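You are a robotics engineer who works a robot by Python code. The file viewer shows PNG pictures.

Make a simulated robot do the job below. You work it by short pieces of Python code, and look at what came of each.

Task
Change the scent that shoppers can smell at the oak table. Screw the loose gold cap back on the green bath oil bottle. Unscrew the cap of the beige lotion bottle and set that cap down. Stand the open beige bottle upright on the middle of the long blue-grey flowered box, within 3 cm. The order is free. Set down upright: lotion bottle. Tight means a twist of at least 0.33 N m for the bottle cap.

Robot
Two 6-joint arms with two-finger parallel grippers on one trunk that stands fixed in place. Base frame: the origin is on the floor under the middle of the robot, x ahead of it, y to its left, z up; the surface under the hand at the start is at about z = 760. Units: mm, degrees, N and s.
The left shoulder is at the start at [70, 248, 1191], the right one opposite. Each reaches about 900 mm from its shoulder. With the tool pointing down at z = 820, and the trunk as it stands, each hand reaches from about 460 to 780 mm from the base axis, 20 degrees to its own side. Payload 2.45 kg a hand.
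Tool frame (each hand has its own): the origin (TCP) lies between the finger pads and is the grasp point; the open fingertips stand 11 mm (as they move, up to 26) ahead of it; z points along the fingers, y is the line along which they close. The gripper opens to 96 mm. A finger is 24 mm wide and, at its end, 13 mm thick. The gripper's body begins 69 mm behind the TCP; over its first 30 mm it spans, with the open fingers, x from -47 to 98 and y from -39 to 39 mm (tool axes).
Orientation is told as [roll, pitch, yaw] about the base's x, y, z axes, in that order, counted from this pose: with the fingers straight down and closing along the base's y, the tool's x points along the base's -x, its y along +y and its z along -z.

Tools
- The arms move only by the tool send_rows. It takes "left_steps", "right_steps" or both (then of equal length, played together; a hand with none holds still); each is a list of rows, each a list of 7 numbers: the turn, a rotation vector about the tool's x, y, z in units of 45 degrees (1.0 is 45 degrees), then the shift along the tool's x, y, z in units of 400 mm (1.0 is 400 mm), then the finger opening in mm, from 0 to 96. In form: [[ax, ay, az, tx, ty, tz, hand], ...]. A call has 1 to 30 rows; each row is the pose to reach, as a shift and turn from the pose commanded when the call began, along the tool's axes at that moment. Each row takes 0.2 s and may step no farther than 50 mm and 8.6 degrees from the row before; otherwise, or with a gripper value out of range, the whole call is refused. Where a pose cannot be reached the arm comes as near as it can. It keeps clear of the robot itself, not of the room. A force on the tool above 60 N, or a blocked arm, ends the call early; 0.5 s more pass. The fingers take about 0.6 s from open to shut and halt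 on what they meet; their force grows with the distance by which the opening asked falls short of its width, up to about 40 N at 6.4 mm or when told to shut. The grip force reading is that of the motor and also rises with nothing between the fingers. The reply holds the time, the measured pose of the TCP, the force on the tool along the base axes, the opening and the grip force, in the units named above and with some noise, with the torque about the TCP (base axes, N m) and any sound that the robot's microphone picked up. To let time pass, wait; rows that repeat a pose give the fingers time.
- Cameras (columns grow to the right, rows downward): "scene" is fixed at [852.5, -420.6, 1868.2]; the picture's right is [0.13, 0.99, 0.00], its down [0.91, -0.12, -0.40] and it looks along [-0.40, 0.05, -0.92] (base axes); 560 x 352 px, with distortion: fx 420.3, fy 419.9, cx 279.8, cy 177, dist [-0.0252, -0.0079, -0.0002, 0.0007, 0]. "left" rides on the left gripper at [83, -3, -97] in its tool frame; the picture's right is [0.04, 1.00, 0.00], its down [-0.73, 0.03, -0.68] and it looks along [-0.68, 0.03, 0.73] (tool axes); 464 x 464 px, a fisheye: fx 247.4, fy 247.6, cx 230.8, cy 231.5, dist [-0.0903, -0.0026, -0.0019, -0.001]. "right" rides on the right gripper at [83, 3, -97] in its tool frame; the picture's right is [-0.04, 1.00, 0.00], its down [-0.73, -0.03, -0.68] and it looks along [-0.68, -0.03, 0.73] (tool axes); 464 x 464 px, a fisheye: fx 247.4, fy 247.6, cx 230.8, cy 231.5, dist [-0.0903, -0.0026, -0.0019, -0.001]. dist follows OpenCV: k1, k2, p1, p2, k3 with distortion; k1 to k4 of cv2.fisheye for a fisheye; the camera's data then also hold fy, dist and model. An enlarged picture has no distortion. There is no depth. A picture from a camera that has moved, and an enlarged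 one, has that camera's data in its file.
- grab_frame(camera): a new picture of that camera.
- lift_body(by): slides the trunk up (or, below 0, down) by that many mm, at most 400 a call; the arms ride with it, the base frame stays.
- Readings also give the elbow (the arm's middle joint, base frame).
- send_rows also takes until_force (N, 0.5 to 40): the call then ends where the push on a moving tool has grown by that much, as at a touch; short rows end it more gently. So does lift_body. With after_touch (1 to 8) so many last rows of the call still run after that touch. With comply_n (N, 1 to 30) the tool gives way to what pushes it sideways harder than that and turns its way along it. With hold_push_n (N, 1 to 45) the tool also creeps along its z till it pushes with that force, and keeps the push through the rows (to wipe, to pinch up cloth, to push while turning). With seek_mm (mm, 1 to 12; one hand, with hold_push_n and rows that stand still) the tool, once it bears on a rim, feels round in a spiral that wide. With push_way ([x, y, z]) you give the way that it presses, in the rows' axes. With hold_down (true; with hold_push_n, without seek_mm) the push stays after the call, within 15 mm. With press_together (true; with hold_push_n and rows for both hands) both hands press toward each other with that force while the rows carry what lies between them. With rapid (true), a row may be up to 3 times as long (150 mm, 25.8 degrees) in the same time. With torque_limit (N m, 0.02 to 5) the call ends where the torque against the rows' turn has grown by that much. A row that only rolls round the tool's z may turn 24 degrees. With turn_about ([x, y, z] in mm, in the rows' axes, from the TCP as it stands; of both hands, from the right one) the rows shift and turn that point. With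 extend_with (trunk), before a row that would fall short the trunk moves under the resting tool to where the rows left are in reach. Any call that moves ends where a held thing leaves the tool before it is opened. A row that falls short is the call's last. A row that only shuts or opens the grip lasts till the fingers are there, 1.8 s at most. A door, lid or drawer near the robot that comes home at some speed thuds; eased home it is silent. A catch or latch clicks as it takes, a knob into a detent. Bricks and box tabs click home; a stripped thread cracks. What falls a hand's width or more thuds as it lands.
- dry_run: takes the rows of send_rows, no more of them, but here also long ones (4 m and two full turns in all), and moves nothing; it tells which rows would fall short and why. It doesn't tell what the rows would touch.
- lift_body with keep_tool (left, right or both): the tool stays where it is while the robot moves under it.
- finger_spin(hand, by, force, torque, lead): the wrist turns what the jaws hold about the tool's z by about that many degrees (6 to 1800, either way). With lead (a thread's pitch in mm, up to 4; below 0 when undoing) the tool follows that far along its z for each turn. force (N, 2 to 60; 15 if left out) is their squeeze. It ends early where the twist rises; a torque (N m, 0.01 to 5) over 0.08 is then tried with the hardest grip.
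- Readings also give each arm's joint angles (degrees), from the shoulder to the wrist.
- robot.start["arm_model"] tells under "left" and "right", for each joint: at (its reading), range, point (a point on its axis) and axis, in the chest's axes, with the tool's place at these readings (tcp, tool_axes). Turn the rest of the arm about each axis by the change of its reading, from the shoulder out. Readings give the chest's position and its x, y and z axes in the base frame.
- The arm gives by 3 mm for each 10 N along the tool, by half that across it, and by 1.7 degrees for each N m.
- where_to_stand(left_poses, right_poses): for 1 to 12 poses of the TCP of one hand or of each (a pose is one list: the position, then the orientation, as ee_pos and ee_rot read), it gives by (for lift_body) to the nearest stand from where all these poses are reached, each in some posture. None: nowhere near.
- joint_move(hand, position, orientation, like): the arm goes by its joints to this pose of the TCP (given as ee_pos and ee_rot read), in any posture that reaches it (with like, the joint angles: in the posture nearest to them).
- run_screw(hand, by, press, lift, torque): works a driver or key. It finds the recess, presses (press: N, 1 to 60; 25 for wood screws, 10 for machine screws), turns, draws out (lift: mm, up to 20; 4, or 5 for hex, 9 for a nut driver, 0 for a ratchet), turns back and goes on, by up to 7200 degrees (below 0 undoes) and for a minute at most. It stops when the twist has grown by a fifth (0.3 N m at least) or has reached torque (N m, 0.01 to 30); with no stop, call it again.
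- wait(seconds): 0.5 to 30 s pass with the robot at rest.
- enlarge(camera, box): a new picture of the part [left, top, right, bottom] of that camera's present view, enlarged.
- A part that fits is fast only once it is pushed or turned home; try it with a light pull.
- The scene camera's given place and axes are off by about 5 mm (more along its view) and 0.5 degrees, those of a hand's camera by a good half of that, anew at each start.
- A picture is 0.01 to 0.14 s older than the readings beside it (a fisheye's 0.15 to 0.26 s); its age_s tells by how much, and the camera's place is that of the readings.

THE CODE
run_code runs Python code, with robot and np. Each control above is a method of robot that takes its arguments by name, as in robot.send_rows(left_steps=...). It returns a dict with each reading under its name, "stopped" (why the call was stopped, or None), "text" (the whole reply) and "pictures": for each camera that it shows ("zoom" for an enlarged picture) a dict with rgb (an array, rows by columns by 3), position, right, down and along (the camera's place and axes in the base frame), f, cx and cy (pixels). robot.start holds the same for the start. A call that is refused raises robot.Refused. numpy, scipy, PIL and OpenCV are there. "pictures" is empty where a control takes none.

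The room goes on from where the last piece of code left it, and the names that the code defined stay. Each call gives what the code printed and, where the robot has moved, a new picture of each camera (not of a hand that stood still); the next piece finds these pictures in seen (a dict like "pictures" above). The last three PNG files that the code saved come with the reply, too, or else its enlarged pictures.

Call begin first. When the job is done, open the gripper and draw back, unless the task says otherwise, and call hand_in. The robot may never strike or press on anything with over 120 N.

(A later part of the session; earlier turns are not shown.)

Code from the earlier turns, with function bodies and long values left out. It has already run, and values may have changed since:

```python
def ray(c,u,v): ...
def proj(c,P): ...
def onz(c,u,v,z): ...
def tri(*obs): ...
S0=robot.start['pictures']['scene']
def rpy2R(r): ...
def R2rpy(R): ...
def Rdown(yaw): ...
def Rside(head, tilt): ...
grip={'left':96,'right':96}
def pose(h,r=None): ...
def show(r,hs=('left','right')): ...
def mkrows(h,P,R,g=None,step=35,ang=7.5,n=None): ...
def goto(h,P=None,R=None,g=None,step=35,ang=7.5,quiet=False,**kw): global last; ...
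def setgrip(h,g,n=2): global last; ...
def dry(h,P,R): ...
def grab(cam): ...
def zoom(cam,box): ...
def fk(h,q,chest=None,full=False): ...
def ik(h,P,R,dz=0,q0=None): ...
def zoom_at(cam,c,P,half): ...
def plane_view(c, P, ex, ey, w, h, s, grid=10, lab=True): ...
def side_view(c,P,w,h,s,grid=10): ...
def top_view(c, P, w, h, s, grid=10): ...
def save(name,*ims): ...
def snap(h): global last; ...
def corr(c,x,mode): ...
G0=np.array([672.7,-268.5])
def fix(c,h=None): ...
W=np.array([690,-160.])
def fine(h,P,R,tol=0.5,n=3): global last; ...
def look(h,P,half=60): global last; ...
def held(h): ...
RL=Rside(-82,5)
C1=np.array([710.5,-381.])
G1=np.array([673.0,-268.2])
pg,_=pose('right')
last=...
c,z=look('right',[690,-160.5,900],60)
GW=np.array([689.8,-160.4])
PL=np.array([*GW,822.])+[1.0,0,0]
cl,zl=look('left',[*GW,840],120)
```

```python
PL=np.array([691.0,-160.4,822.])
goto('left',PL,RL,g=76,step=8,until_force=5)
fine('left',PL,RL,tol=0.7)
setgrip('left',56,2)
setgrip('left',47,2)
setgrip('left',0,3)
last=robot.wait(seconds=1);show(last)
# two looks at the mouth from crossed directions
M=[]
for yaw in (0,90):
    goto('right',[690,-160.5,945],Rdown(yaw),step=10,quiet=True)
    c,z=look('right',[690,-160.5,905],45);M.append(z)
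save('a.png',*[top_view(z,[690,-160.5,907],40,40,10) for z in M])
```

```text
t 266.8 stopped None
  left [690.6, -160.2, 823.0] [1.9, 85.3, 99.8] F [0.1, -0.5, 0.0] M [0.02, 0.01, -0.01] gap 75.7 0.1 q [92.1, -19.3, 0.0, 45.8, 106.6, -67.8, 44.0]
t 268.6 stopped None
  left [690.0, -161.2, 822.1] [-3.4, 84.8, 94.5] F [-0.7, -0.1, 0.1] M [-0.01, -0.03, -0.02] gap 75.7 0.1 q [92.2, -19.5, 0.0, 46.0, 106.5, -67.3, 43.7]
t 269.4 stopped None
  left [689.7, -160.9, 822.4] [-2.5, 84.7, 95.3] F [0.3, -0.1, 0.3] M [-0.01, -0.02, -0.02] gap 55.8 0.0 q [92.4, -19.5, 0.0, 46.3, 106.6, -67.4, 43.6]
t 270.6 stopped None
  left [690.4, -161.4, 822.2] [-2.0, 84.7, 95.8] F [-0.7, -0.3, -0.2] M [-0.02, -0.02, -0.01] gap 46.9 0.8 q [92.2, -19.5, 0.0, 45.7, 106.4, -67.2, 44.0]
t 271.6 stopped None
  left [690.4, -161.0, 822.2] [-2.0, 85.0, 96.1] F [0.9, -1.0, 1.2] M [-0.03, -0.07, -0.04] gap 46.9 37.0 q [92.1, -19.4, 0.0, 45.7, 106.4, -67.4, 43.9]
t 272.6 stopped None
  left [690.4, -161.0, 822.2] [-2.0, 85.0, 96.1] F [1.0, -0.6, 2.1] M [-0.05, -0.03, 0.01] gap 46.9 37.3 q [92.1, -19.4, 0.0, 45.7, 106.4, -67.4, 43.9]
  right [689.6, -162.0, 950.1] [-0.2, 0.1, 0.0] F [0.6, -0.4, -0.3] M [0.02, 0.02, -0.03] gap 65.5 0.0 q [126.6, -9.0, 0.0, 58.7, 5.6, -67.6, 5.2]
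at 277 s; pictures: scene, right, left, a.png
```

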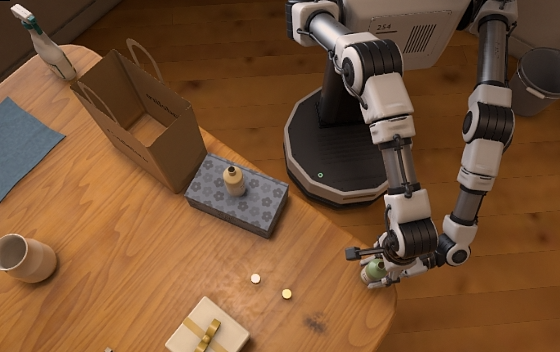

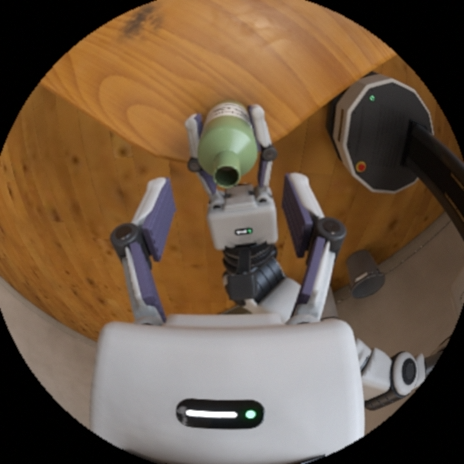

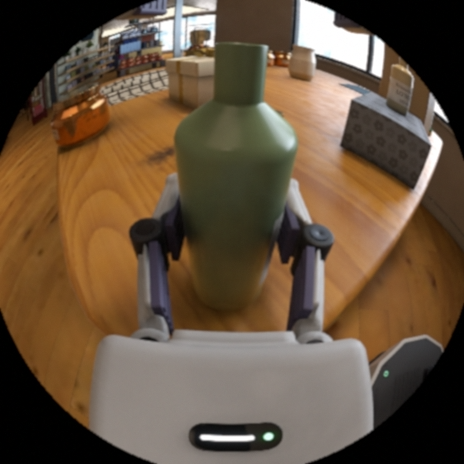

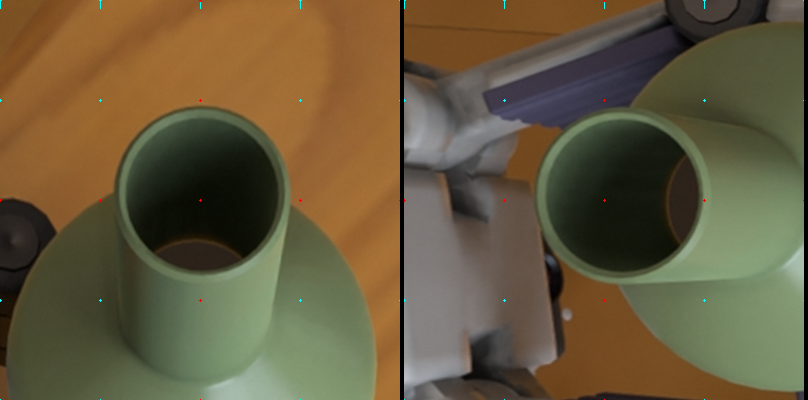

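```python
GM=np.array([690.4,-161.1])
goto('right',[700,-300,950],Rdown(0),g=42,step=20)
goto('right',[*C1,900],Rdown(0),step=20)
goto('right',[*C1,815],Rdown(0),step=12)
goto('right',[*C1,790],Rdown(0),step=4,until_force=4)
c,z=look('right',[*C1,780],40)
save('a.png',z['rgb'],top_view(z,[*C1,783.5],40,40,10))
print(z['tcp'])
```

```text
t 280.3 stopped None
  right [699.8, -300.0, 949.7] [0.1, -0.2, -0.1] F [-0.1, 0.3, 0.5] M [0.02, -0.01, 0.0] gap 41.6 0.2 q [125.2, 5.1, 0.0, 56.5, -3.0, -68.3, -3.0]
t 282.5 stopped None
  right [710.9, -378.5, 900.2] [0.1, -0.1, -0.1] F [-0.2, -0.4, -0.3] M [-0.02, 0.02, -0.01] gap 41.6 0.0 q [117.8, 12.5, 0.0, 49.3, -6.0, -67.7, -8.7]
t 284.5 stopped None
  right [710.1, -379.5, 814.4] [-0.2, 0.0, 0.0] F [0.5, -0.3, 0.9] M [0.02, -0.02, 0.02] gap 41.6 0.2 q [110.5, 12.6, 0.0, 49.8, -5.3, -60.1, -9.1]
t 286.4 stopped None
  right [710.2, -382.7, 789.5] [0.4, 0.2, 0.0] F [0.1, 0.5, 0.3] M [0.0, 0.02, -0.01] gap 41.6 0.1 q [107.7, 12.9, 0.0, 48.6, -4.2, -58.7, -10.1]
[ 710.2 -382.7  789.8]
at 287 s; pictures: scene, right, a.png
```

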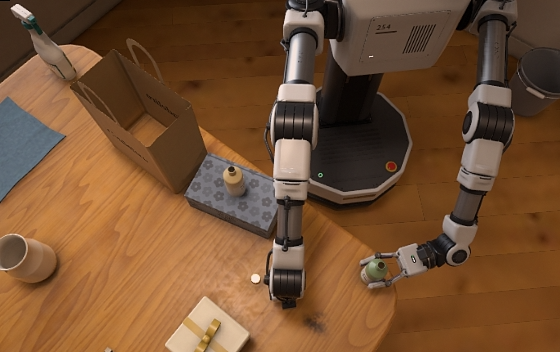

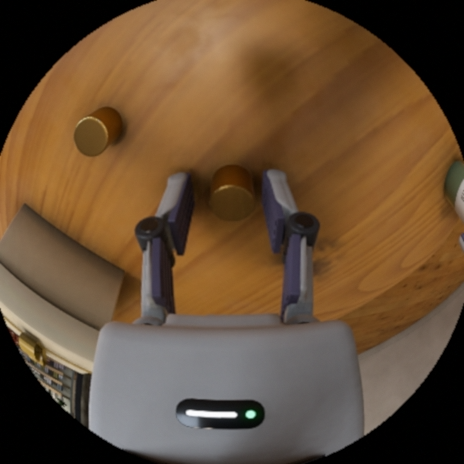

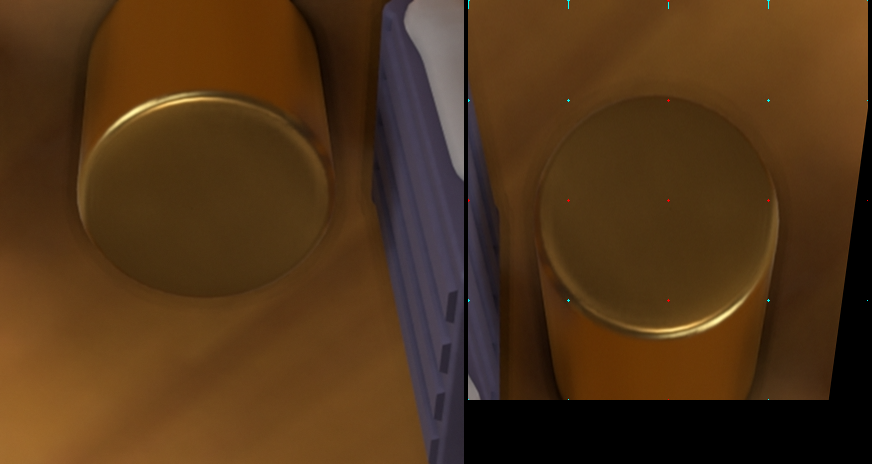

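```python
zA=z
goto('right',[710,-380,812],Rdown(0),step=8,quiet=True)
goto('right',[710,-380,812],Rdown(80),step=8)
c,zB=look('right',[*C1,780],40)
save('a.png',top_view(zB,[*C1,783.5],40,40,10))
goto('right',[710,-380,812],Rdown(0),step=8)
```

```text
t 290.6 stopped None
  right [710.0, -381.0, 813.3] [0.2, -0.1, 80.2] F [0.3, -0.3, 0.4] M [0.02, 0.02, -0.01] gap 41.6 0.0 q [110.4, 12.7, 0.0, 50.1, -5.0, -59.7, -89.7]
t 293.8 stopped None
  right [709.8, -378.8, 812.0] [-0.4, -0.2, 0.0] F [0.3, -0.1, -0.1] M [0.01, 0.0, -0.01] gap 41.6 0.0 q [110.6, 12.4, 0.0, 50.8, -5.4, -59.0, -8.9]
at 294 s; pictures: scene, right, a.png
```

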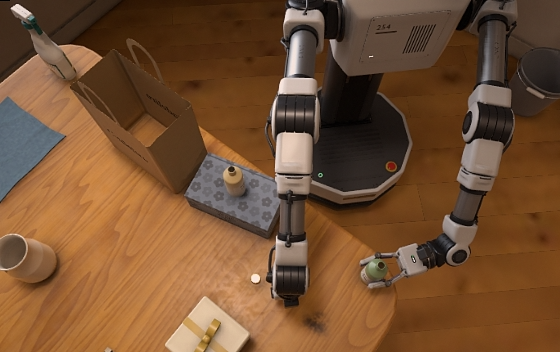

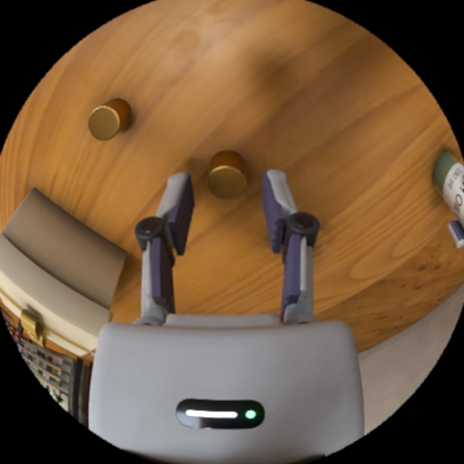

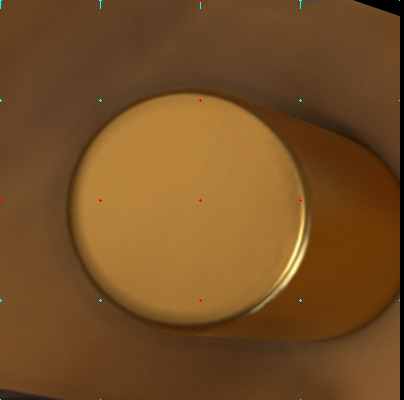

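```python
C1=np.array([709.4,-379.9])
goto('right',[*C1,789.5],Rdown(0),step=4,until_force=4)
fine('right',[*C1,789.5],Rdown(0),tol=0.7,n=4)
setgrip('right',30,1)
setgrip('right',0,3)
last=robot.wait(seconds=1);show(last,('right',))
pc,Rc=pose('right')
OFF=Rc.T@(np.array([*C1,760.])-pc);print('cap foot in tool',OFF)
goto('right',pc+[0,0,12],Rc,step=4)
for P in [(705,-375,955),(*GM,955)]:
    if not held('right'): break
    goto('right',P,Rdown(0),step=18)
```

```text
t 295.4 stopped None
  right [708.9, -380.2, 790.2] [0.3, 0.0, 0.1] F [0.0, 0.2, 0.2] M [-0.02, -0.02, 0.01] gap 41.6 0.1 q [108.0, 12.7, 0.0, 49.5, -4.2, -57.9, -10.0]
t 297.7 stopped None
  right [709.3, -381.1, 788.3] [-0.1, 0.0, 0.1] F [-0.5, 0.1, 0.1] M [-0.01, 0.0, 0.01] gap 41.6 0.1 q [108.0, 12.5, 0.0, 49.6, -4.7, -57.8, -9.5]
t 298.2 stopped None
  right [709.2, -381.9, 787.9] [0.4, 0.2, -0.4] F [0.1, 0.9, 0.2] M [-0.01, -0.02, -0.02] gap 29.5 0.1 q [107.9, 12.7, 0.0, 49.4, -4.1, -58.0, -9.6]
t 299.2 stopped None
  right [709.7, -380.5, 789.7] [0.1, -0.3, -0.4] F [0.1, 0.6, 0.6] M [0.02, 0.0, 0.0] gap 25.4 39.8 q [108.3, 12.6, 0.0, 50.1, -4.6, -57.3, -9.1]
t 300.2 stopped None
  right [709.7, -380.5, 789.6] [0.1, -0.3, -0.4] F [0.4, -0.4, 0.2] M [0.01, 0.01, 0.0] gap 25.4 39.8 q [108.3, 12.6, 0.0, 50.1, -4.6, -57.3, -9.1]
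cap foot in tool [ 0.45916181  0.54623186 29.599     ]
t 301.3 stopped None
  right [710.3, -378.9, 800.4] [0.1, -0.3, -0.4] F [-0.3, 0.3, -0.5] M [-0.01, -0.02, -0.04] gap 25.4 40.1 q [109.5, 12.6, 0.0, 50.6, -4.9, -57.9, -9.0]
t 303.6 stopped None
  right [704.2, -376.7, 956.1] [0.1, 0.1, 0.1] F [0.3, -0.1, 0.0] M [0.0, -0.04, -0.01] gap 25.4 40.2 q [122.6, 12.2, 0.0, 48.7, -6.7, -73.2, -8.5]
t 307.4 stopped None
  right [690.3, -162.5, 954.1] [0.1, 0.1, 0.1] F [-0.6, 1.2, -0.5] M [-0.01, 0.01, 0.03] gap 25.4 39.6 q [126.7, -8.7, 0.0, 58.4, 5.7, -67.9, 4.8]
at 307 s; pictures: scene, right
```

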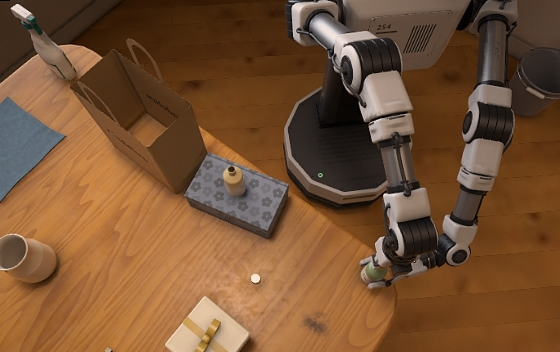

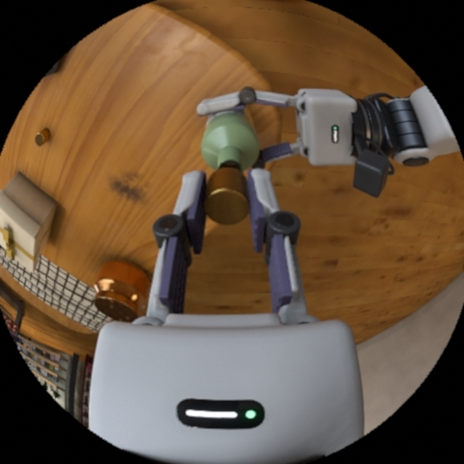

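```python
goto('right',[690.6,-161.2,943],Rdown(0),step=3,until_force=3)
def check():
    global last
    c,z=look('right',[*GM,905],40)
    cl,zl=look('left',[*GM,905],45)
    save('a.png',z['rgb'],side_view(zl,[*GM,908],46,46,10))
    show(last)
check()
```

```text
t 308.8 stopped None
  right [690.4, -160.0, 942.8] [0.1, 0.1, 0.1] F [0.0, -0.1, -0.2] M [0.02, -0.01, -0.02] gap 25.4 39.8 q [125.9, -9.0, 0.0, 58.8, 5.8, -66.7, 4.9]
t 309.8 stopped None
  left [690.3, -160.8, 822.2] [-1.4, 84.9, 96.7] F [0.4, -0.5, 1.8] M [0.0, -0.04, 0.0] gap 46.9 37.0 q [92.1, -19.4, 0.0, 45.7, 106.4, -67.4, 44.0]
  right [690.6, -160.2, 942.8] [0.1, 0.1, 0.1] F [0.8, 0.1, 0.4] M [0.0, 0.04, 0.0] gap 25.4 39.9 q [125.9, -9.0, 0.0, 58.8, 5.8, -66.7, 4.9]
at 310 s; pictures: scene, right, a.png
```

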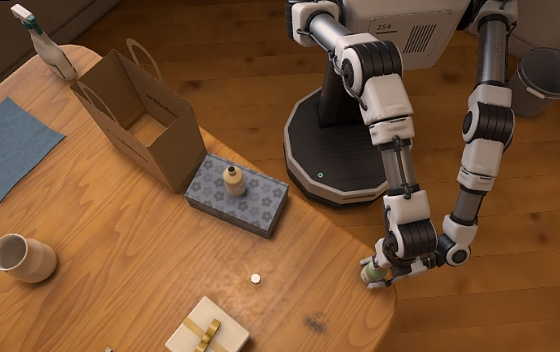

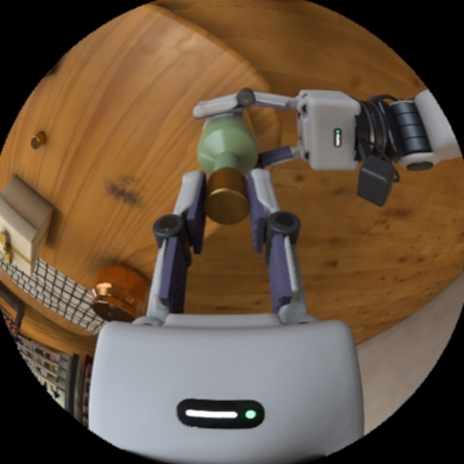

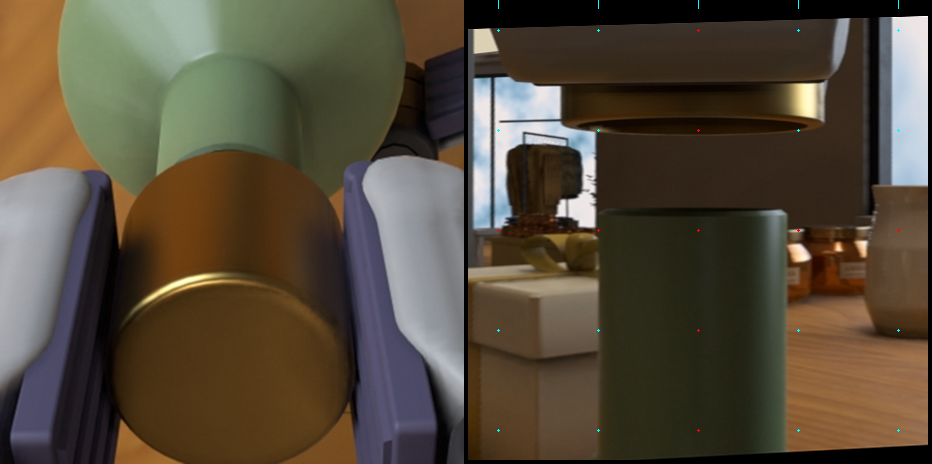

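```python
goto('right',[690.6,-160.7,908],Rdown(0),step=1.3,until_force=4)
check()
```

```text
t 315.0 stopped stopped in row 23 (right hand): the force on the tool changed by as much as was asked; the commanded pose now lies on the row's line, as far along as the tool got
  right [690.9, -161.3, 915.5] [0.0, 0.0, 0.1] F [-0.3, 1.8, 0.0] M [-0.02, -0.04, -0.02] gap 25.4 40.0 q [124.2, -9.1, 0.0, 60.2, 5.6, -63.5, 4.9]
t 316.0 stopped None
  left [690.1, -161.0, 822.3] [-2.4, 84.7, 95.7] F [-1.2, -0.8, 2.5] M [0.07, -0.06, 0.01] gap 46.9 36.9 q [92.2, -19.5, 0.0, 45.9, 106.4, -67.3, 43.9]
  right [690.5, -161.3, 915.5] [0.0, -0.1, 0.0] F [1.8, 1.1, -0.4] M [-0.05, -0.1, -0.01] gap 25.4 40.2 q [124.4, -9.1, 0.0, 60.5, 5.7, -63.3, 4.9]
at 316 s; pictures: scene, right, a.png
```

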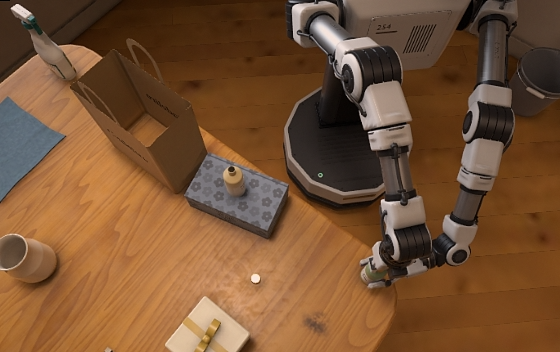

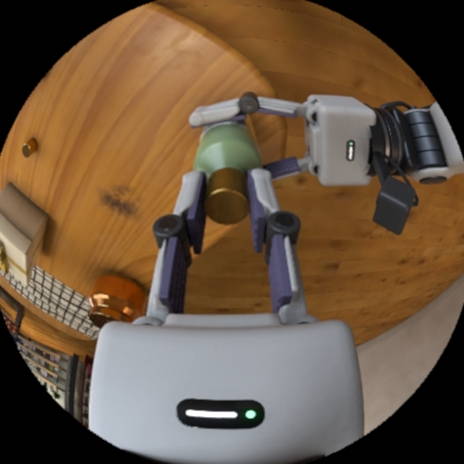

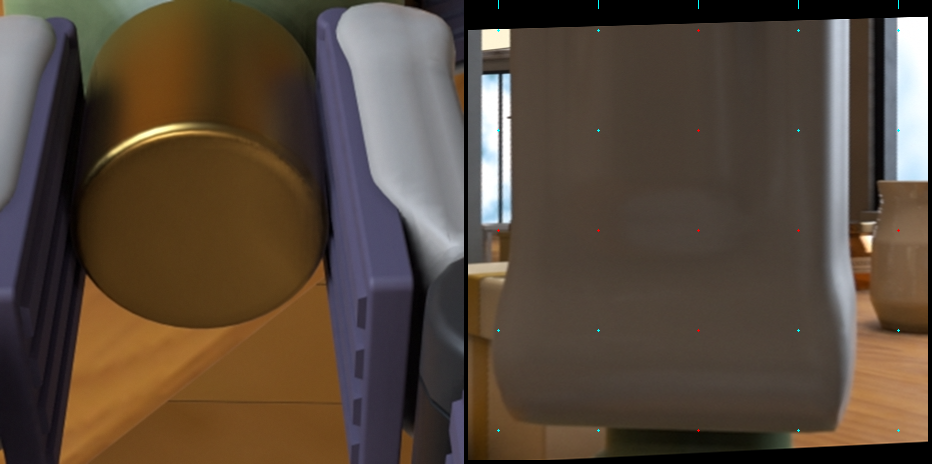

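```python
def twist(deg,per=6,**kw):
    global last
    n=int(np.ceil(abs(deg)/per))
    last=robot.send_rows(right_steps=[[0,0,deg*k/n/45,0,0,0,grip['right']] for k in range(1,n+1)],**kw)
    show(last)
    print([l for l in last['text'].split('\n') if not l.startswith(('left_','right_','chest','trunk','time'))])
twist(70,hold_push_n=5,torque_limit=0.25)
if not last['stopped']: twist(75,hold_push_n=5,torque_limit=0.25)
```

```text
t 318.8 stopped None
  left [690.2, -160.8, 822.2] [-1.2, 84.8, 96.7] F [0.7, -1.1, -0.6] M [-0.01, -0.04, -0.08] gap 46.9 37.3 q [92.0, -19.4, 0.0, 45.5, 106.3, -67.3, 44.1]
  right [691.6, -161.8, 915.8] [-0.2, -0.1, -69.8] F [-1.2, 0.6, 3.7] M [0.01, 0.06, 0.02] gap 25.4 39.5 q [123.9, -9.1, 0.0, 59.9, 5.6, -63.8, 74.9]
["right joints allow a turn about the tool's z of: [90.0, -240.0]"]
t 322.0 stopped None
  left [690.1, -160.7, 822.2] [-1.8, 84.9, 96.2] F [-1.3, -0.8, 1.2] M [0.0, -0.07, -0.03] gap 46.9 37.5 q [92.0, -19.4, 0.0, 45.6, 106.4, -67.4, 44.0]
  right [691.3, -161.1, 913.8] [-0.2, 0.1, -145.0] F [1.3, 0.5, 3.5] M [0.07, -0.02, 0.0] gap 25.4 39.7 q [124.0, -9.1, 0.0, 60.1, 5.7, -63.5, 150.1]
["right joints allow a turn about the tool's z of: [20.0, -320.0]"]
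at 322 s; pictures: scene, right
```

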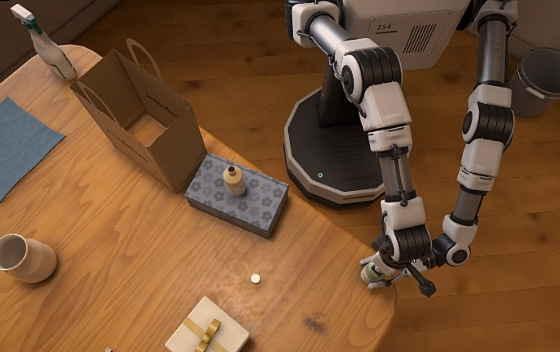

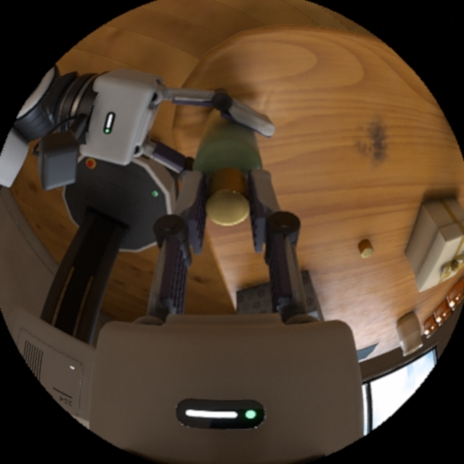

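```python
last=robot.send_rows(right_steps=[[0,0,0,0,0,-1.5/400,0]]*2);show(last,('right',))
setgrip('right',38,2)
twist(-120,per=12)
twist(-115,per=12)
goto('right',[690.6,-161.1,914.2],Rdown(90),step=2)
c,z=look('right',[*GM,905],40)
cl,zl=look('left',[*GM,895],55)
save('a.png',top_view(z,[*GM,909],46,46,10),side_view(zl,[*GM,898],46,46,10))
```

```text
t 322.7 stopped None
  right [691.1, -161.3, 913.9] [-0.2, 0.1, -145.0] F [1.9, 1.3, -1.2] M [0.1, -0.03, -0.01] gap 25.4 40.5 q [124.1, -9.1, 0.0, 60.3, 5.8, -63.3, 150.1]
t 323.8 stopped None
  right [689.9, -160.0, 914.6] [0.2, -0.3, -145.1] F [-0.7, 0.1, 0.4] M [0.01, -0.04, -0.04] gap 38.1 0.1 q [124.1, -9.2, 0.0, 60.4, 5.3, -63.4, 150.4]
t 326.2 stopped None
  left [690.3, -160.7, 822.2] [-1.0, 84.9, 96.9] F [-0.5, -0.4, 2.3] M [-0.03, 0.0, -0.02] gap 46.9 37.2 q [92.1, -19.4, 0.0, 45.7, 106.5, -67.4, 44.0]
  right [689.6, -159.9, 914.4] [0.1, -0.2, -25.1] F [-0.3, 0.0, -0.5] M [0.02, -0.01, 0.0] gap 38.1 0.0 q [124.4, -9.1, 0.0, 61.1, 5.7, -62.6, 30.0]
["right joints allow a turn about the tool's z of: [140.0, -200.0]"]
t 328.7 stopped None
  left [690.3, -160.7, 822.2] [-1.0, 84.9, 97.0] F [-0.2, 1.2, 1.2] M [-0.06, -0.02, -0.02] gap 46.9 37.2 q [92.1, -19.4, 0.0, 45.7, 106.5, -67.4, 44.0]
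  right [690.3, -159.7, 915.1] [0.1, 0.2, 90.0] F [-0.1, 0.1, -0.3] M [0.02, 0.01, -0.01] gap 38.1 0.0 q [124.0, -9.2, 0.0, 60.2, 5.4, -63.5, -84.7]
["right joints allow a turn about the tool's z of: [250.0, -80.0]"]
t 329.3 stopped None
  right [691.3, -161.8, 914.8] [-0.3, 0.2, 90.0] F [-0.3, -0.6, 0.6] M [0.02, 0.0, 0.0] gap 38.1 0.1 q [124.3, -9.1, 0.0, 61.1, 5.4, -62.5, -84.8]
at 330 s; pictures: scene, right, a.png
```

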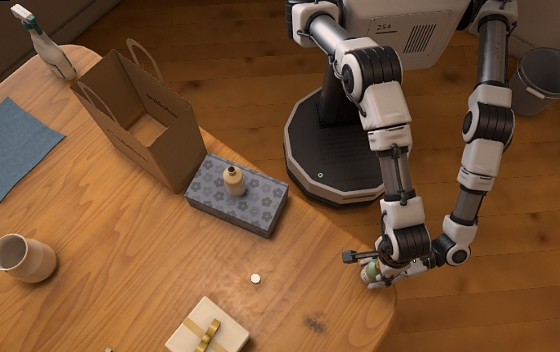

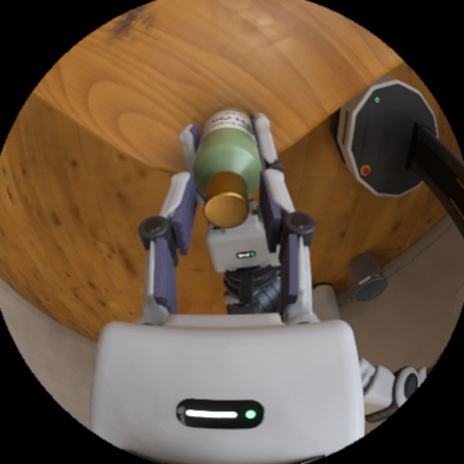

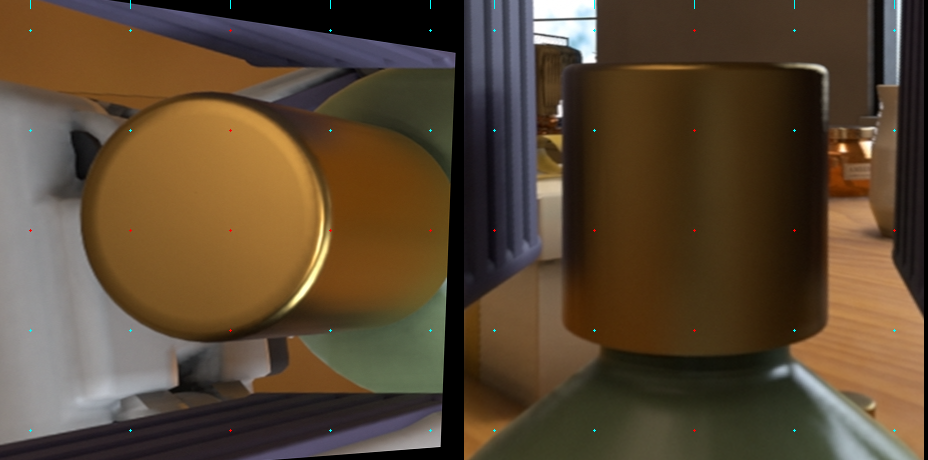

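```python
goto('right',[691.0,-160.8,913.5],Rdown(90),step=2)
setgrip('right',30,1)
setgrip('right',0,3)
for i in range(3):
    twist(78,per=5,hold_push_n=4,torque_limit=0.22)
    if last['stopped']: break
```

```text
t 330.7 stopped None
  right [688.1, -160.7, 913.7] [0.3, -0.2, 89.9] F [-0.2, 0.3, -0.6] M [0.0, 0.03, 0.02] gap 38.1 0.0 q [124.0, -8.9, 0.0, 60.7, 5.9, -63.1, -85.1]
t 331.3 stopped None
  right [691.8, -161.4, 913.0] [0.3, -0.4, 89.9] F [-0.4, 0.5, 0.0] M [-0.02, -0.02, 0.03] gap 30.1 0.0 q [123.8, -9.0, 0.0, 60.2, 6.0, -63.4, -85.1]
t 332.3 stopped None
  right [691.7, -161.9, 913.0] [-0.2, -0.4, 89.9] F [2.3, -0.4, -0.2] M [-0.02, -0.05, 0.02] gap 25.6 39.3 q [124.2, -9.0, 0.0, 61.0, 6.0, -62.5, -85.2]
t 335.9 stopped None
  left [690.2, -160.9, 822.2] [-0.4, 84.8, 97.6] F [1.3, -0.3, 0.5] M [-0.02, 0.04, 0.03] gap 46.9 37.1 q [92.0, -19.4, 0.0, 45.5, 106.3, -67.3, 44.2]
  right [691.0, -161.0, 911.2] [0.3, -0.1, 12.2] F [-1.3, 1.1, 4.0] M [0.03, -0.01, 0.0] gap 25.6 39.9 q [123.9, -9.0, 0.0, 60.7, 5.9, -62.6, -7.3]
["right joints allow a turn about the tool's z of: [180.0, -160.0]"]
t 337.9 stopped stopped in row 8 (right hand): the torque grew by the amount asked; the commanded pose is now the measured one
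  left [690.4, -161.2, 822.3] [0.4, 84.7, 98.4] F [0.6, -0.1, 2.0] M [0.0, -0.02, 0.36] gap 46.9 36.8 q [92.3, -19.5, 0.0, 46.0, 106.6, -67.1, 44.1]
  right [691.4, -161.2, 910.9] [0.3, 0.1, -18.2] F [-0.1, 1.1, 0.4] M [0.02, -0.03, -0.37] gap 25.6 40.3 q [123.9, -9.0, 0.0, 60.7, 5.9, -62.7, 22.8]
["right joints allow a turn about the tool's z of: [150.0, -190.0]", 'stopped in row 8 (right hand): the torque grew by the amount asked; the commanded pose is now the measured one']
at 338 s; pictures: scene, right
```

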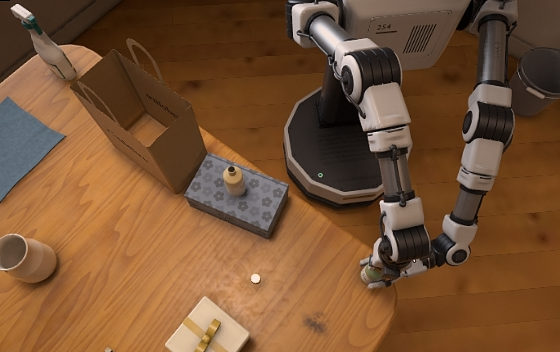

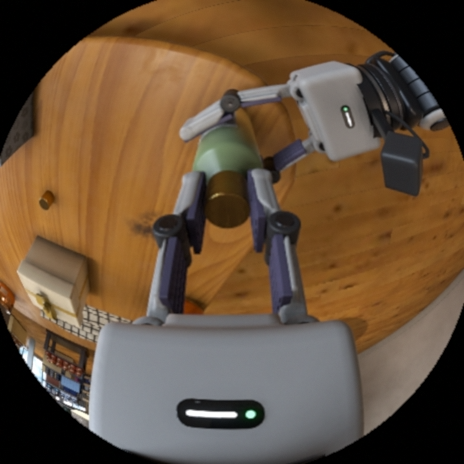

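```python
def mz(n=3):
    global last
    a=[]
    for i in range(n):
        last=robot.wait(seconds=0.5);a.append([last['right_moment'][2],last['left_moment'][2],*last['right_ft_force']])
    a=np.mean(a,0).round(2);print('yaw',last['right_ee_rot'][2],'z',last['right_ee_pos'][2],'Mz right/left',a[:2],'F',a[2:],'gap',last['right_finger_gap']);return a[0]
mz()
for i in range(6):
    last=robot.send_rows(right_steps=[[0,0,0.5/45,0,0,0,0],[0,0,1/45,0,0,0,0]])
    m=mz(2)
    if m>0.3 or last['stopped']: break
```

```text
yaw -18.0 z 910.9 Mz right/left [-0.34  0.33] F [-0.57  0.37 -0.33] gap 25.6
yaw -18.8 z 910.9 Mz right/left [-0.02  0.  ] F [-1.   1.7  0.2] gap 25.6
yaw -19.4 z 911.0 Mz right/left [ 0.16 -0.17] F [-1.   2.   0.2] gap 25.6
yaw -19.8 z 911.0 Mz right/left [ 0.32 -0.28] F [-1.8   1.5  -0.15] gap 25.6
at 344 s; pictures: scene
```

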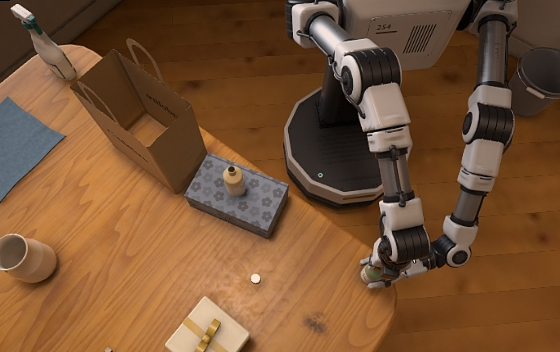

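```python
for i in range(10):
    last=robot.send_rows(right_steps=[[0,0,0.4/45,0,0,0,0],[0,0,0.8/45,0,0,0,0]])
    extra=[l for l in last['text'].split('\n') if not l.startswith(('left_','right_','chest','trunk','time','right joints'))]
    if extra: print(extra)
    m=mz(2)
    if m>0.46 or last['stopped']: break
mz(4)
```

```text
yaw -20.8 z 910.9 Mz right/left [ 0.34 -0.32] F [-0.75  0.5   0.  ] gap 25.6
yaw -21.4 z 910.9 Mz right/left [ 0.38 -0.37] F [-2.    0.45 -0.25] gap 25.6
yaw -22.3 z 911.0 Mz right/left [ 0.38 -0.35] F [-2.    1.3  -0.05] gap 25.6
yaw -23.2 z 911.0 Mz right/left [ 0.38 -0.4 ] F [-1.65  1.65 -0.4 ] gap 25.6
yaw -24.2 z 911.0 Mz right/left [ 0.37 -0.38] F [-2.05  1.2   0.35] gap 25.3
yaw -25.0 z 911.0 Mz right/left [ 0.38 -0.38] F [-0.15  1.7   0.2 ] gap 25.3
yaw -25.6 z 911.0 Mz right/left [ 0.36 -0.38] F [-1.05  2.    0.3 ] gap 25.3
yaw -26.5 z 911.0 Mz right/left [ 0.39 -0.4 ] F [-1.85  0.05  0.05] gap 25.3
yaw -27.0 z 911.0 Mz right/left [ 0.4  -0.42] F [-1.9   1.25  0.1 ] gap 25.3
yaw -27.7 z 911.0 Mz right/left [ 0.42 -0.4 ] F [-1.25  1.7   0.15] gap 25.3
yaw -27.8 z 911.0 Mz right/left [ 0.4  -0.41] F [-1.58  1.45  0.52] gap 25.3
at 363 s; pictures: scene, right
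```

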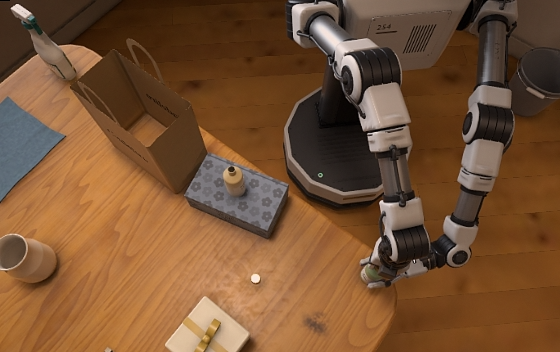

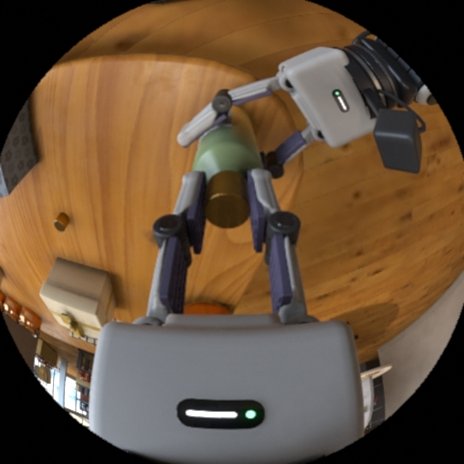

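```python
for i in range(8):
    last=robot.send_rows(right_steps=[[0,0,0.6/45,0,0,0,0],[0,0,1.2/45,0,0,0,0]])
    extra=[l for l in last['text'].split('\n') if not l.startswith(('left_','right_','chest','trunk','time','right joints'))]
    if extra: print(extra)
    m=mz(2)
    if m>0.47 or m<0.33 or last['stopped']: break
mz(4)
cl=grab('left');save('a.png',cl['rgb'])
```

```text
yaw -28.8 z 911.0 Mz right/left [ 0.46 -0.43] F [-1.85  1.8   0.3 ] gap 25.3
yaw -30.2 z 911.0 Mz right/left [ 0.46 -0.48] F [-2.3   1.75  0.15] gap 25.3
yaw -31.2 z 911.0 Mz right/left [ 0.5 -0.5] F [-2.6   1.35  0.3 ] gap 25.3
yaw -31.2 z 911.0 Mz right/left [ 0.48 -0.49] F [-2.65  1.    0.2 ] gap 25.3
at 370 s; pictures: scene, right, a.png
```

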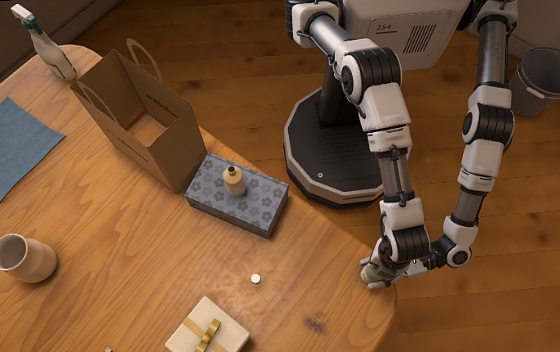

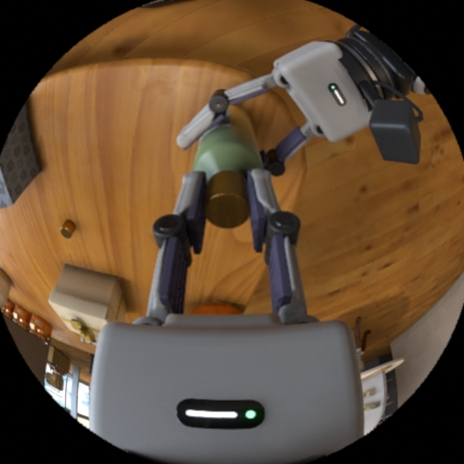

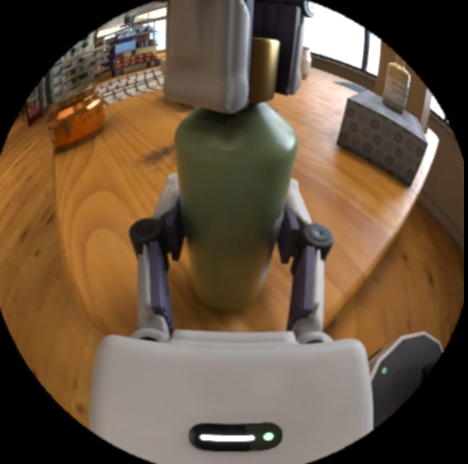

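```python
setgrip('right',40,2)
p,R=pose('right')
goto('right',[690.6,-161,965],R,step=8,until_force=5)
goto('right',[690.6,-161,965],Rdown(0),g=66)
cl,zl=look('left',[*GM,895],55)
setgrip('left',55,2)
setgrip('left',82,1)
goto('left',PL-RL[:,2]*150+[0,0,10],RL,step=12)
goto('right',[690.6,-161,945],Rdown(0),step=10)
c,z=look('right',[*GM,880],60)
save('a.png',side_view(zl,[*GM,898],46,46,10),z['rgb'],top_view(z,[*GM,910],46,46,10))
```

```text
t 371.2 stopped None
  right [691.9, -161.6, 912.7] [0.3, 0.2, -32.2] F [0.3, 0.9, -0.5] M [0.02, 0.0, 0.0] gap 40.1 0.1 q [123.8, -8.9, 0.0, 60.4, 6.0, -63.0, 36.9]
t 373.8 stopped None
  right [689.6, -159.7, 963.7] [0.3, 0.2, -32.2] F [-0.3, -0.1, -0.1] M [0.02, 0.0, 0.03] gap 40.1 0.0 q [127.5, -8.8, 0.0, 57.9, 6.1, -69.1, 37.1]
t 375.3 stopped None
  right [690.5, -162.3, 966.4] [-0.1, -0.3, 0.1] F [0.2, -0.1, -1.2] M [0.04, 0.04, 0.0] gap 65.9 0.1 q [127.8, -8.9, 0.0, 58.3, 5.6, -68.7, 4.9]
t 376.6 stopped None
  left [690.0, -161.1, 821.9] [0.6, 84.7, 98.2] F [-0.2, -0.5, 0.0] M [0.06, 0.0, 0.02] gap 55.1 0.1 q [91.9, -19.4, 0.0, 45.2, 105.8, -67.5, 44.6]
t 377.2 stopped None
  left [691.8, -160.8, 820.7] [1.4, 84.7, 98.8] F [-0.1, -0.6, 0.5] M [-0.01, -0.02, 0.0] gap 81.9 0.0 q [91.9, -19.3, 0.0, 44.9, 105.6, -67.4, 44.9]
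t 380.9 stopped None
  left [669.4, -12.5, 845.2] [-3.5, 84.8, 94.7] F [0.1, -0.3, 0.5] M [-0.02, 0.02, 0.0] gap 81.9 0.0 q [103.5, -6.4, 0.0, 70.4, 100.1, -79.2, 32.4]
t 381.7 stopped None
  right [690.7, -160.9, 944.6] [0.0, 0.2, -0.1] F [-0.4, -0.3, 0.9] M [-0.02, 0.02, -0.01] gap 65.9 0.0 q [126.2, -8.9, 0.0, 58.8, 5.7, -67.1, 5.1]
at 382 s; pictures: scene, right, left, a.png
```

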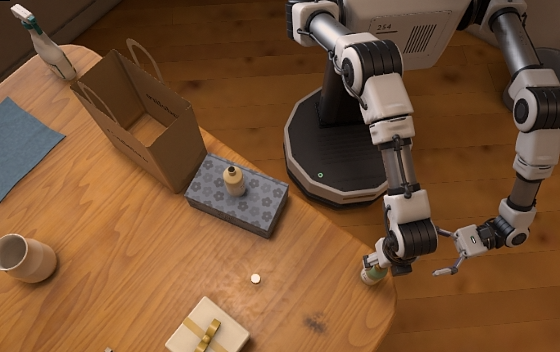

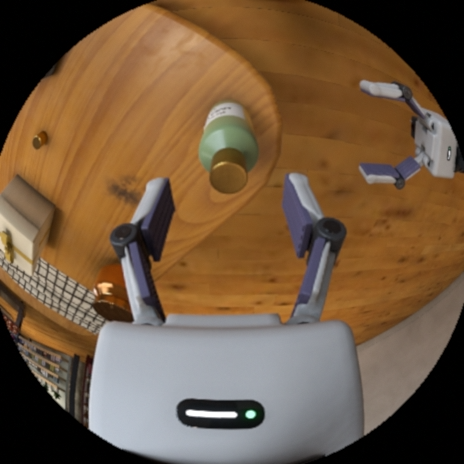

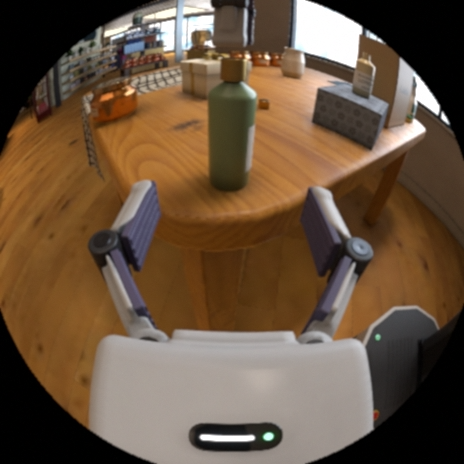

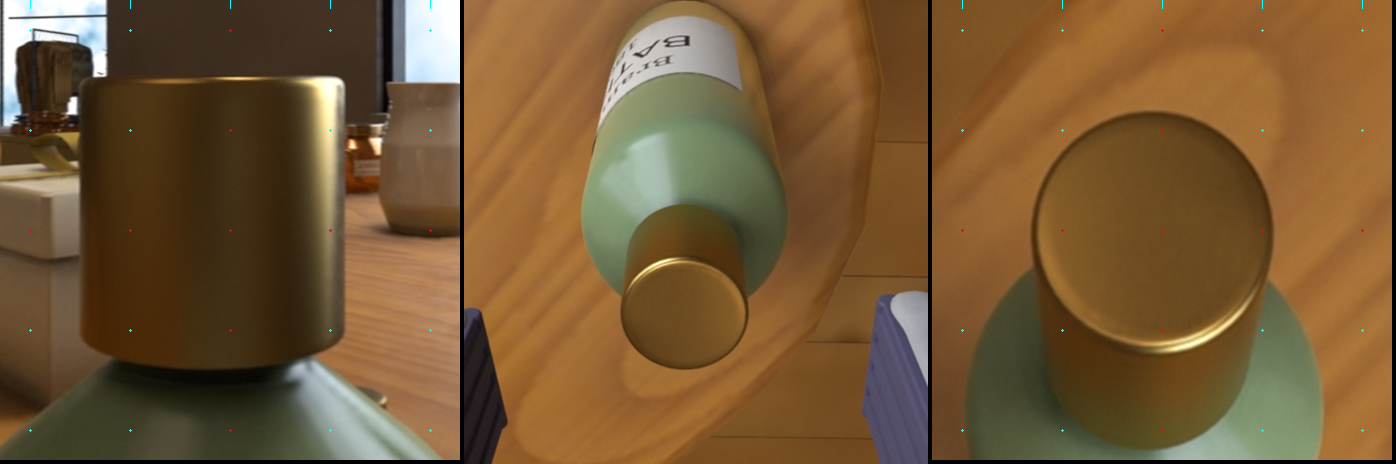

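```python
GB=np.array([690.4,-160.2])
goto('right',[*GB,864],Rdown(0),g=64,step=8,until_force=5)
fine('right',[*GB,864],Rdown(0),tol=1.0,n=2)
setgrip('right',54,1)
setgrip('right',0,3)
last=robot.wait(seconds=1);show(last,('right',))
pg,_=pose('right')
for dz in (4,4,3):
    last=robot.send_rows(right_steps=[[0,0,0,0,0,-dz/400,0]]*3);show(last,('right',))
    if not held('right'): break
else:
    goto('right',[*G1,pg[2]+11],Rdown(0),step=10)
    if held('right'):
        goto('right',[*G1,pg[2]-6],Rdown(0),step=1.2,until_force=3.5)
        last=robot.wait(seconds=0.6);show(last,('right',))
```

```text
t 385.9 stopped None
  right [690.3, -160.4, 864.4] [-0.1, 0.0, -0.1] F [0.1, 0.7, -0.1] M [-0.02, 0.0, -0.03] gap 63.7 0.1 q [120.2, -9.2, 0.0, 62.1, 5.3, -57.6, 5.2]
t 385.9 stopped None
  right [690.3, -160.4, 864.4] [-0.1, 0.0, -0.1] F [0.1, 0.7, -0.1] M [-0.02, 0.0, -0.03] gap 63.7 0.1 q [120.2, -9.2, 0.0, 62.1, 5.3, -57.6, 5.2]
t 386.5 stopped None
  right [691.1, -161.6, 865.8] [-0.1, 0.1, -0.1] F [0.2, -0.2, 0.3] M [0.0, -0.01, -0.01] gap 53.6 0.0 q [120.2, -9.2, 0.0, 61.8, 5.3, -58.0, 5.2]
t 387.5 stopped None
  right [690.6, -161.2, 866.0] [-0.2, 0.1, -0.1] F [1.5, -0.4, 2.3] M [0.01, -0.09, -0.02] gap 47.1 39.9 q [120.2, -9.3, 0.0, 61.9, 5.2, -58.0, 5.3]
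t 388.5 stopped None
  right [689.7, -160.1, 865.8] [-0.2, 0.1, -0.1] F [0.5, -0.5, 1.7] M [-0.02, -0.05, 0.02] gap 47.1 40.2 q [120.2, -9.3, 0.0, 61.9, 5.3, -57.9, 5.3]
t 389.2 stopped None
  right [690.8, -160.5, 869.2] [-0.1, 0.3, 0.0] F [0.7, -1.0, -2.5] M [0.01, -0.02, -0.01] gap 47.1 40.2 q [120.4, -9.2, 0.0, 61.7, 5.2, -58.4, 5.2]
t 390.0 stopped None
  right [689.4, -160.8, 872.3] [-0.2, 0.3, 0.0] F [-0.3, -0.8, -1.4] M [-0.02, -0.01, 0.0] gap 47.1 39.5 q [120.8, -9.2, 0.0, 61.7, 5.3, -58.9, 5.2]
t 390.7 stopped None
  right [690.4, -161.9, 876.0] [-0.2, 0.3, 0.0] F [-0.2, -0.3, -1.8] M [-0.03, 0.03, 0.01] gap 47.1 40.0 q [121.0, -9.2, 0.0, 61.5, 5.3, -59.3, 5.3]
t 393.4 stopped None
  right [674.1, -267.9, 875.4] [0.0, -0.2, 0.0] F [0.1, 0.0, -2.4] M [0.0, -0.02, 0.01] gap 47.1 39.2 q [124.7, 2.1, 0.0, 70.4, -1.6, -53.8, -0.8]
t 396.4 stopped stopped in row 13 (right hand): the force on the tool changed by as much as was asked; the commanded pose now lies on the row's line, as far along as the tool got
  right [672.8, -268.5, 865.9] [-0.1, -0.1, -0.1] F [-0.2, 0.7, 1.1] M [0.02, 0.05, -0.03] gap 47.1 39.8 q [123.8, 2.2, 0.0, 70.6, -1.6, -52.8, -0.8]
t 397.0 stopped None
  right [672.8, -268.5, 865.9] [-0.1, -0.1, -0.1] F [0.7, 0.2, 0.3] M [0.04, 0.05, -0.01] gap 47.1 39.7 q [123.9, 2.2, 0.0, 70.6, -1.6, -52.8, -0.8]
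at 397 s; pictures: scene, right
```

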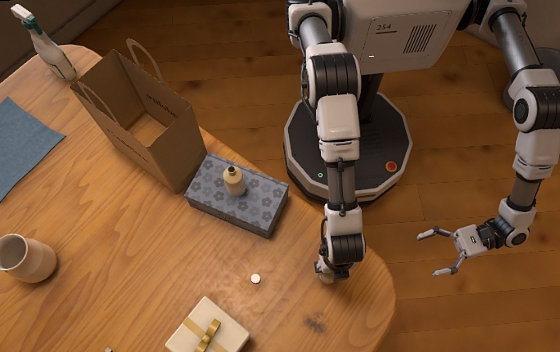

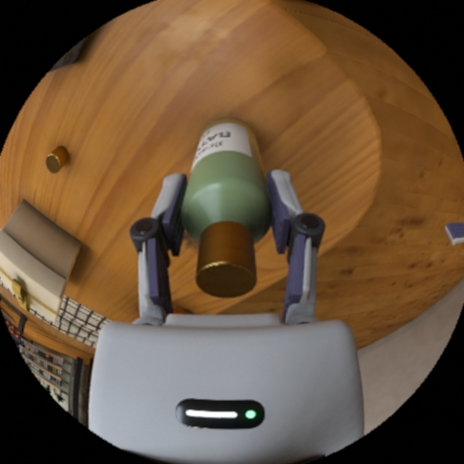

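```python
setgrip('right',53,2)
setgrip('right',72,1)
goto('right',[672.8,-268.5,970],Rdown(0),step=8,until_force=5)
goto('right',[660,-200,1020],Rdown(0),g=96,step=20)
goto('left',[660,110,900],RL,g=96,step=20)
last=robot.lift_body(by=80);show(last)
S1=grab('scene')
za=zoom('scene',[160,130,320,250]);zb=zoom('scene',[230,220,410,340])
save('a.png',S0['rgb'],S1['rgb'])
save('b.png',za['rgb'],zb['rgb'])
cl=grab('left');zl=zoom_at('left',cl,[560,-380,850],85);save('c.png',zl['rgb'])
```

```text
t 397.9 stopped None
  right [672.8, -268.2, 865.8] [0.1, 0.1, -0.2] F [-0.1, -0.3, -0.1] M [-0.04, 0.0, 0.04] gap 52.7 0.2 q [123.8, 2.1, 0.0, 70.6, -1.6, -52.9, -0.8]
t 398.4 stopped None
  right [673.1, -268.5, 865.7] [0.1, 0.1, -0.2] F [0.7, -0.4, -0.9] M [-0.01, -0.03, 0.04] gap 71.7 0.1 q [123.7, 2.2, 0.0, 70.4, -1.6, -53.1, -0.8]
t 403.2 stopped None
  right [671.2, -266.5, 968.3] [0.0, 0.1, 0.4] F [-0.1, 0.2, 0.3] M [0.02, -0.02, -0.01] gap 71.7 0.0 q [131.9, 2.1, 0.0, 66.5, -1.5, -65.1, -1.3]
t 404.8 stopped None
  right [658.9, -199.7, 1020.7] [-0.3, -0.4, 0.0] F [0.5, -0.4, -0.7] M [0.02, 0.0, -0.02] gap 95.7 0.1 q [136.8, -5.3, 0.0, 66.0, 3.7, -70.0, 2.5]
t 406.7 stopped None
  left [659.5, 110.5, 900.7] [-2.9, 84.8, 95.1] F [-1.0, -0.1, -0.6] M [0.01, 0.05, 0.01] gap 96.0 0.1 q [111.9, 8.0, 0.0, 77.8, 86.1, -82.9, 33.5]
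t 408.3 stopped None
  left [660.2, 111.9, 979.9] [-1.3, 84.9, 96.7] F [-0.5, -0.5, 0.7] M [0.04, 0.03, 0.03] gap 96.0 0.0 q [111.7, 8.0, 0.0, 77.6, 86.1, -83.0, 33.7]
  right [658.8, -201.4, 1100.9] [-0.2, -0.3, -0.1] F [0.3, -0.5, 0.1] M [0.0, 0.02, 0.02] gap 95.7 0.0 q [136.7, -5.2, 0.0, 66.1, 3.8, -70.0, 2.4]
at 408 s; pictures: scene, right, left, a.png, b.png, c.png
```

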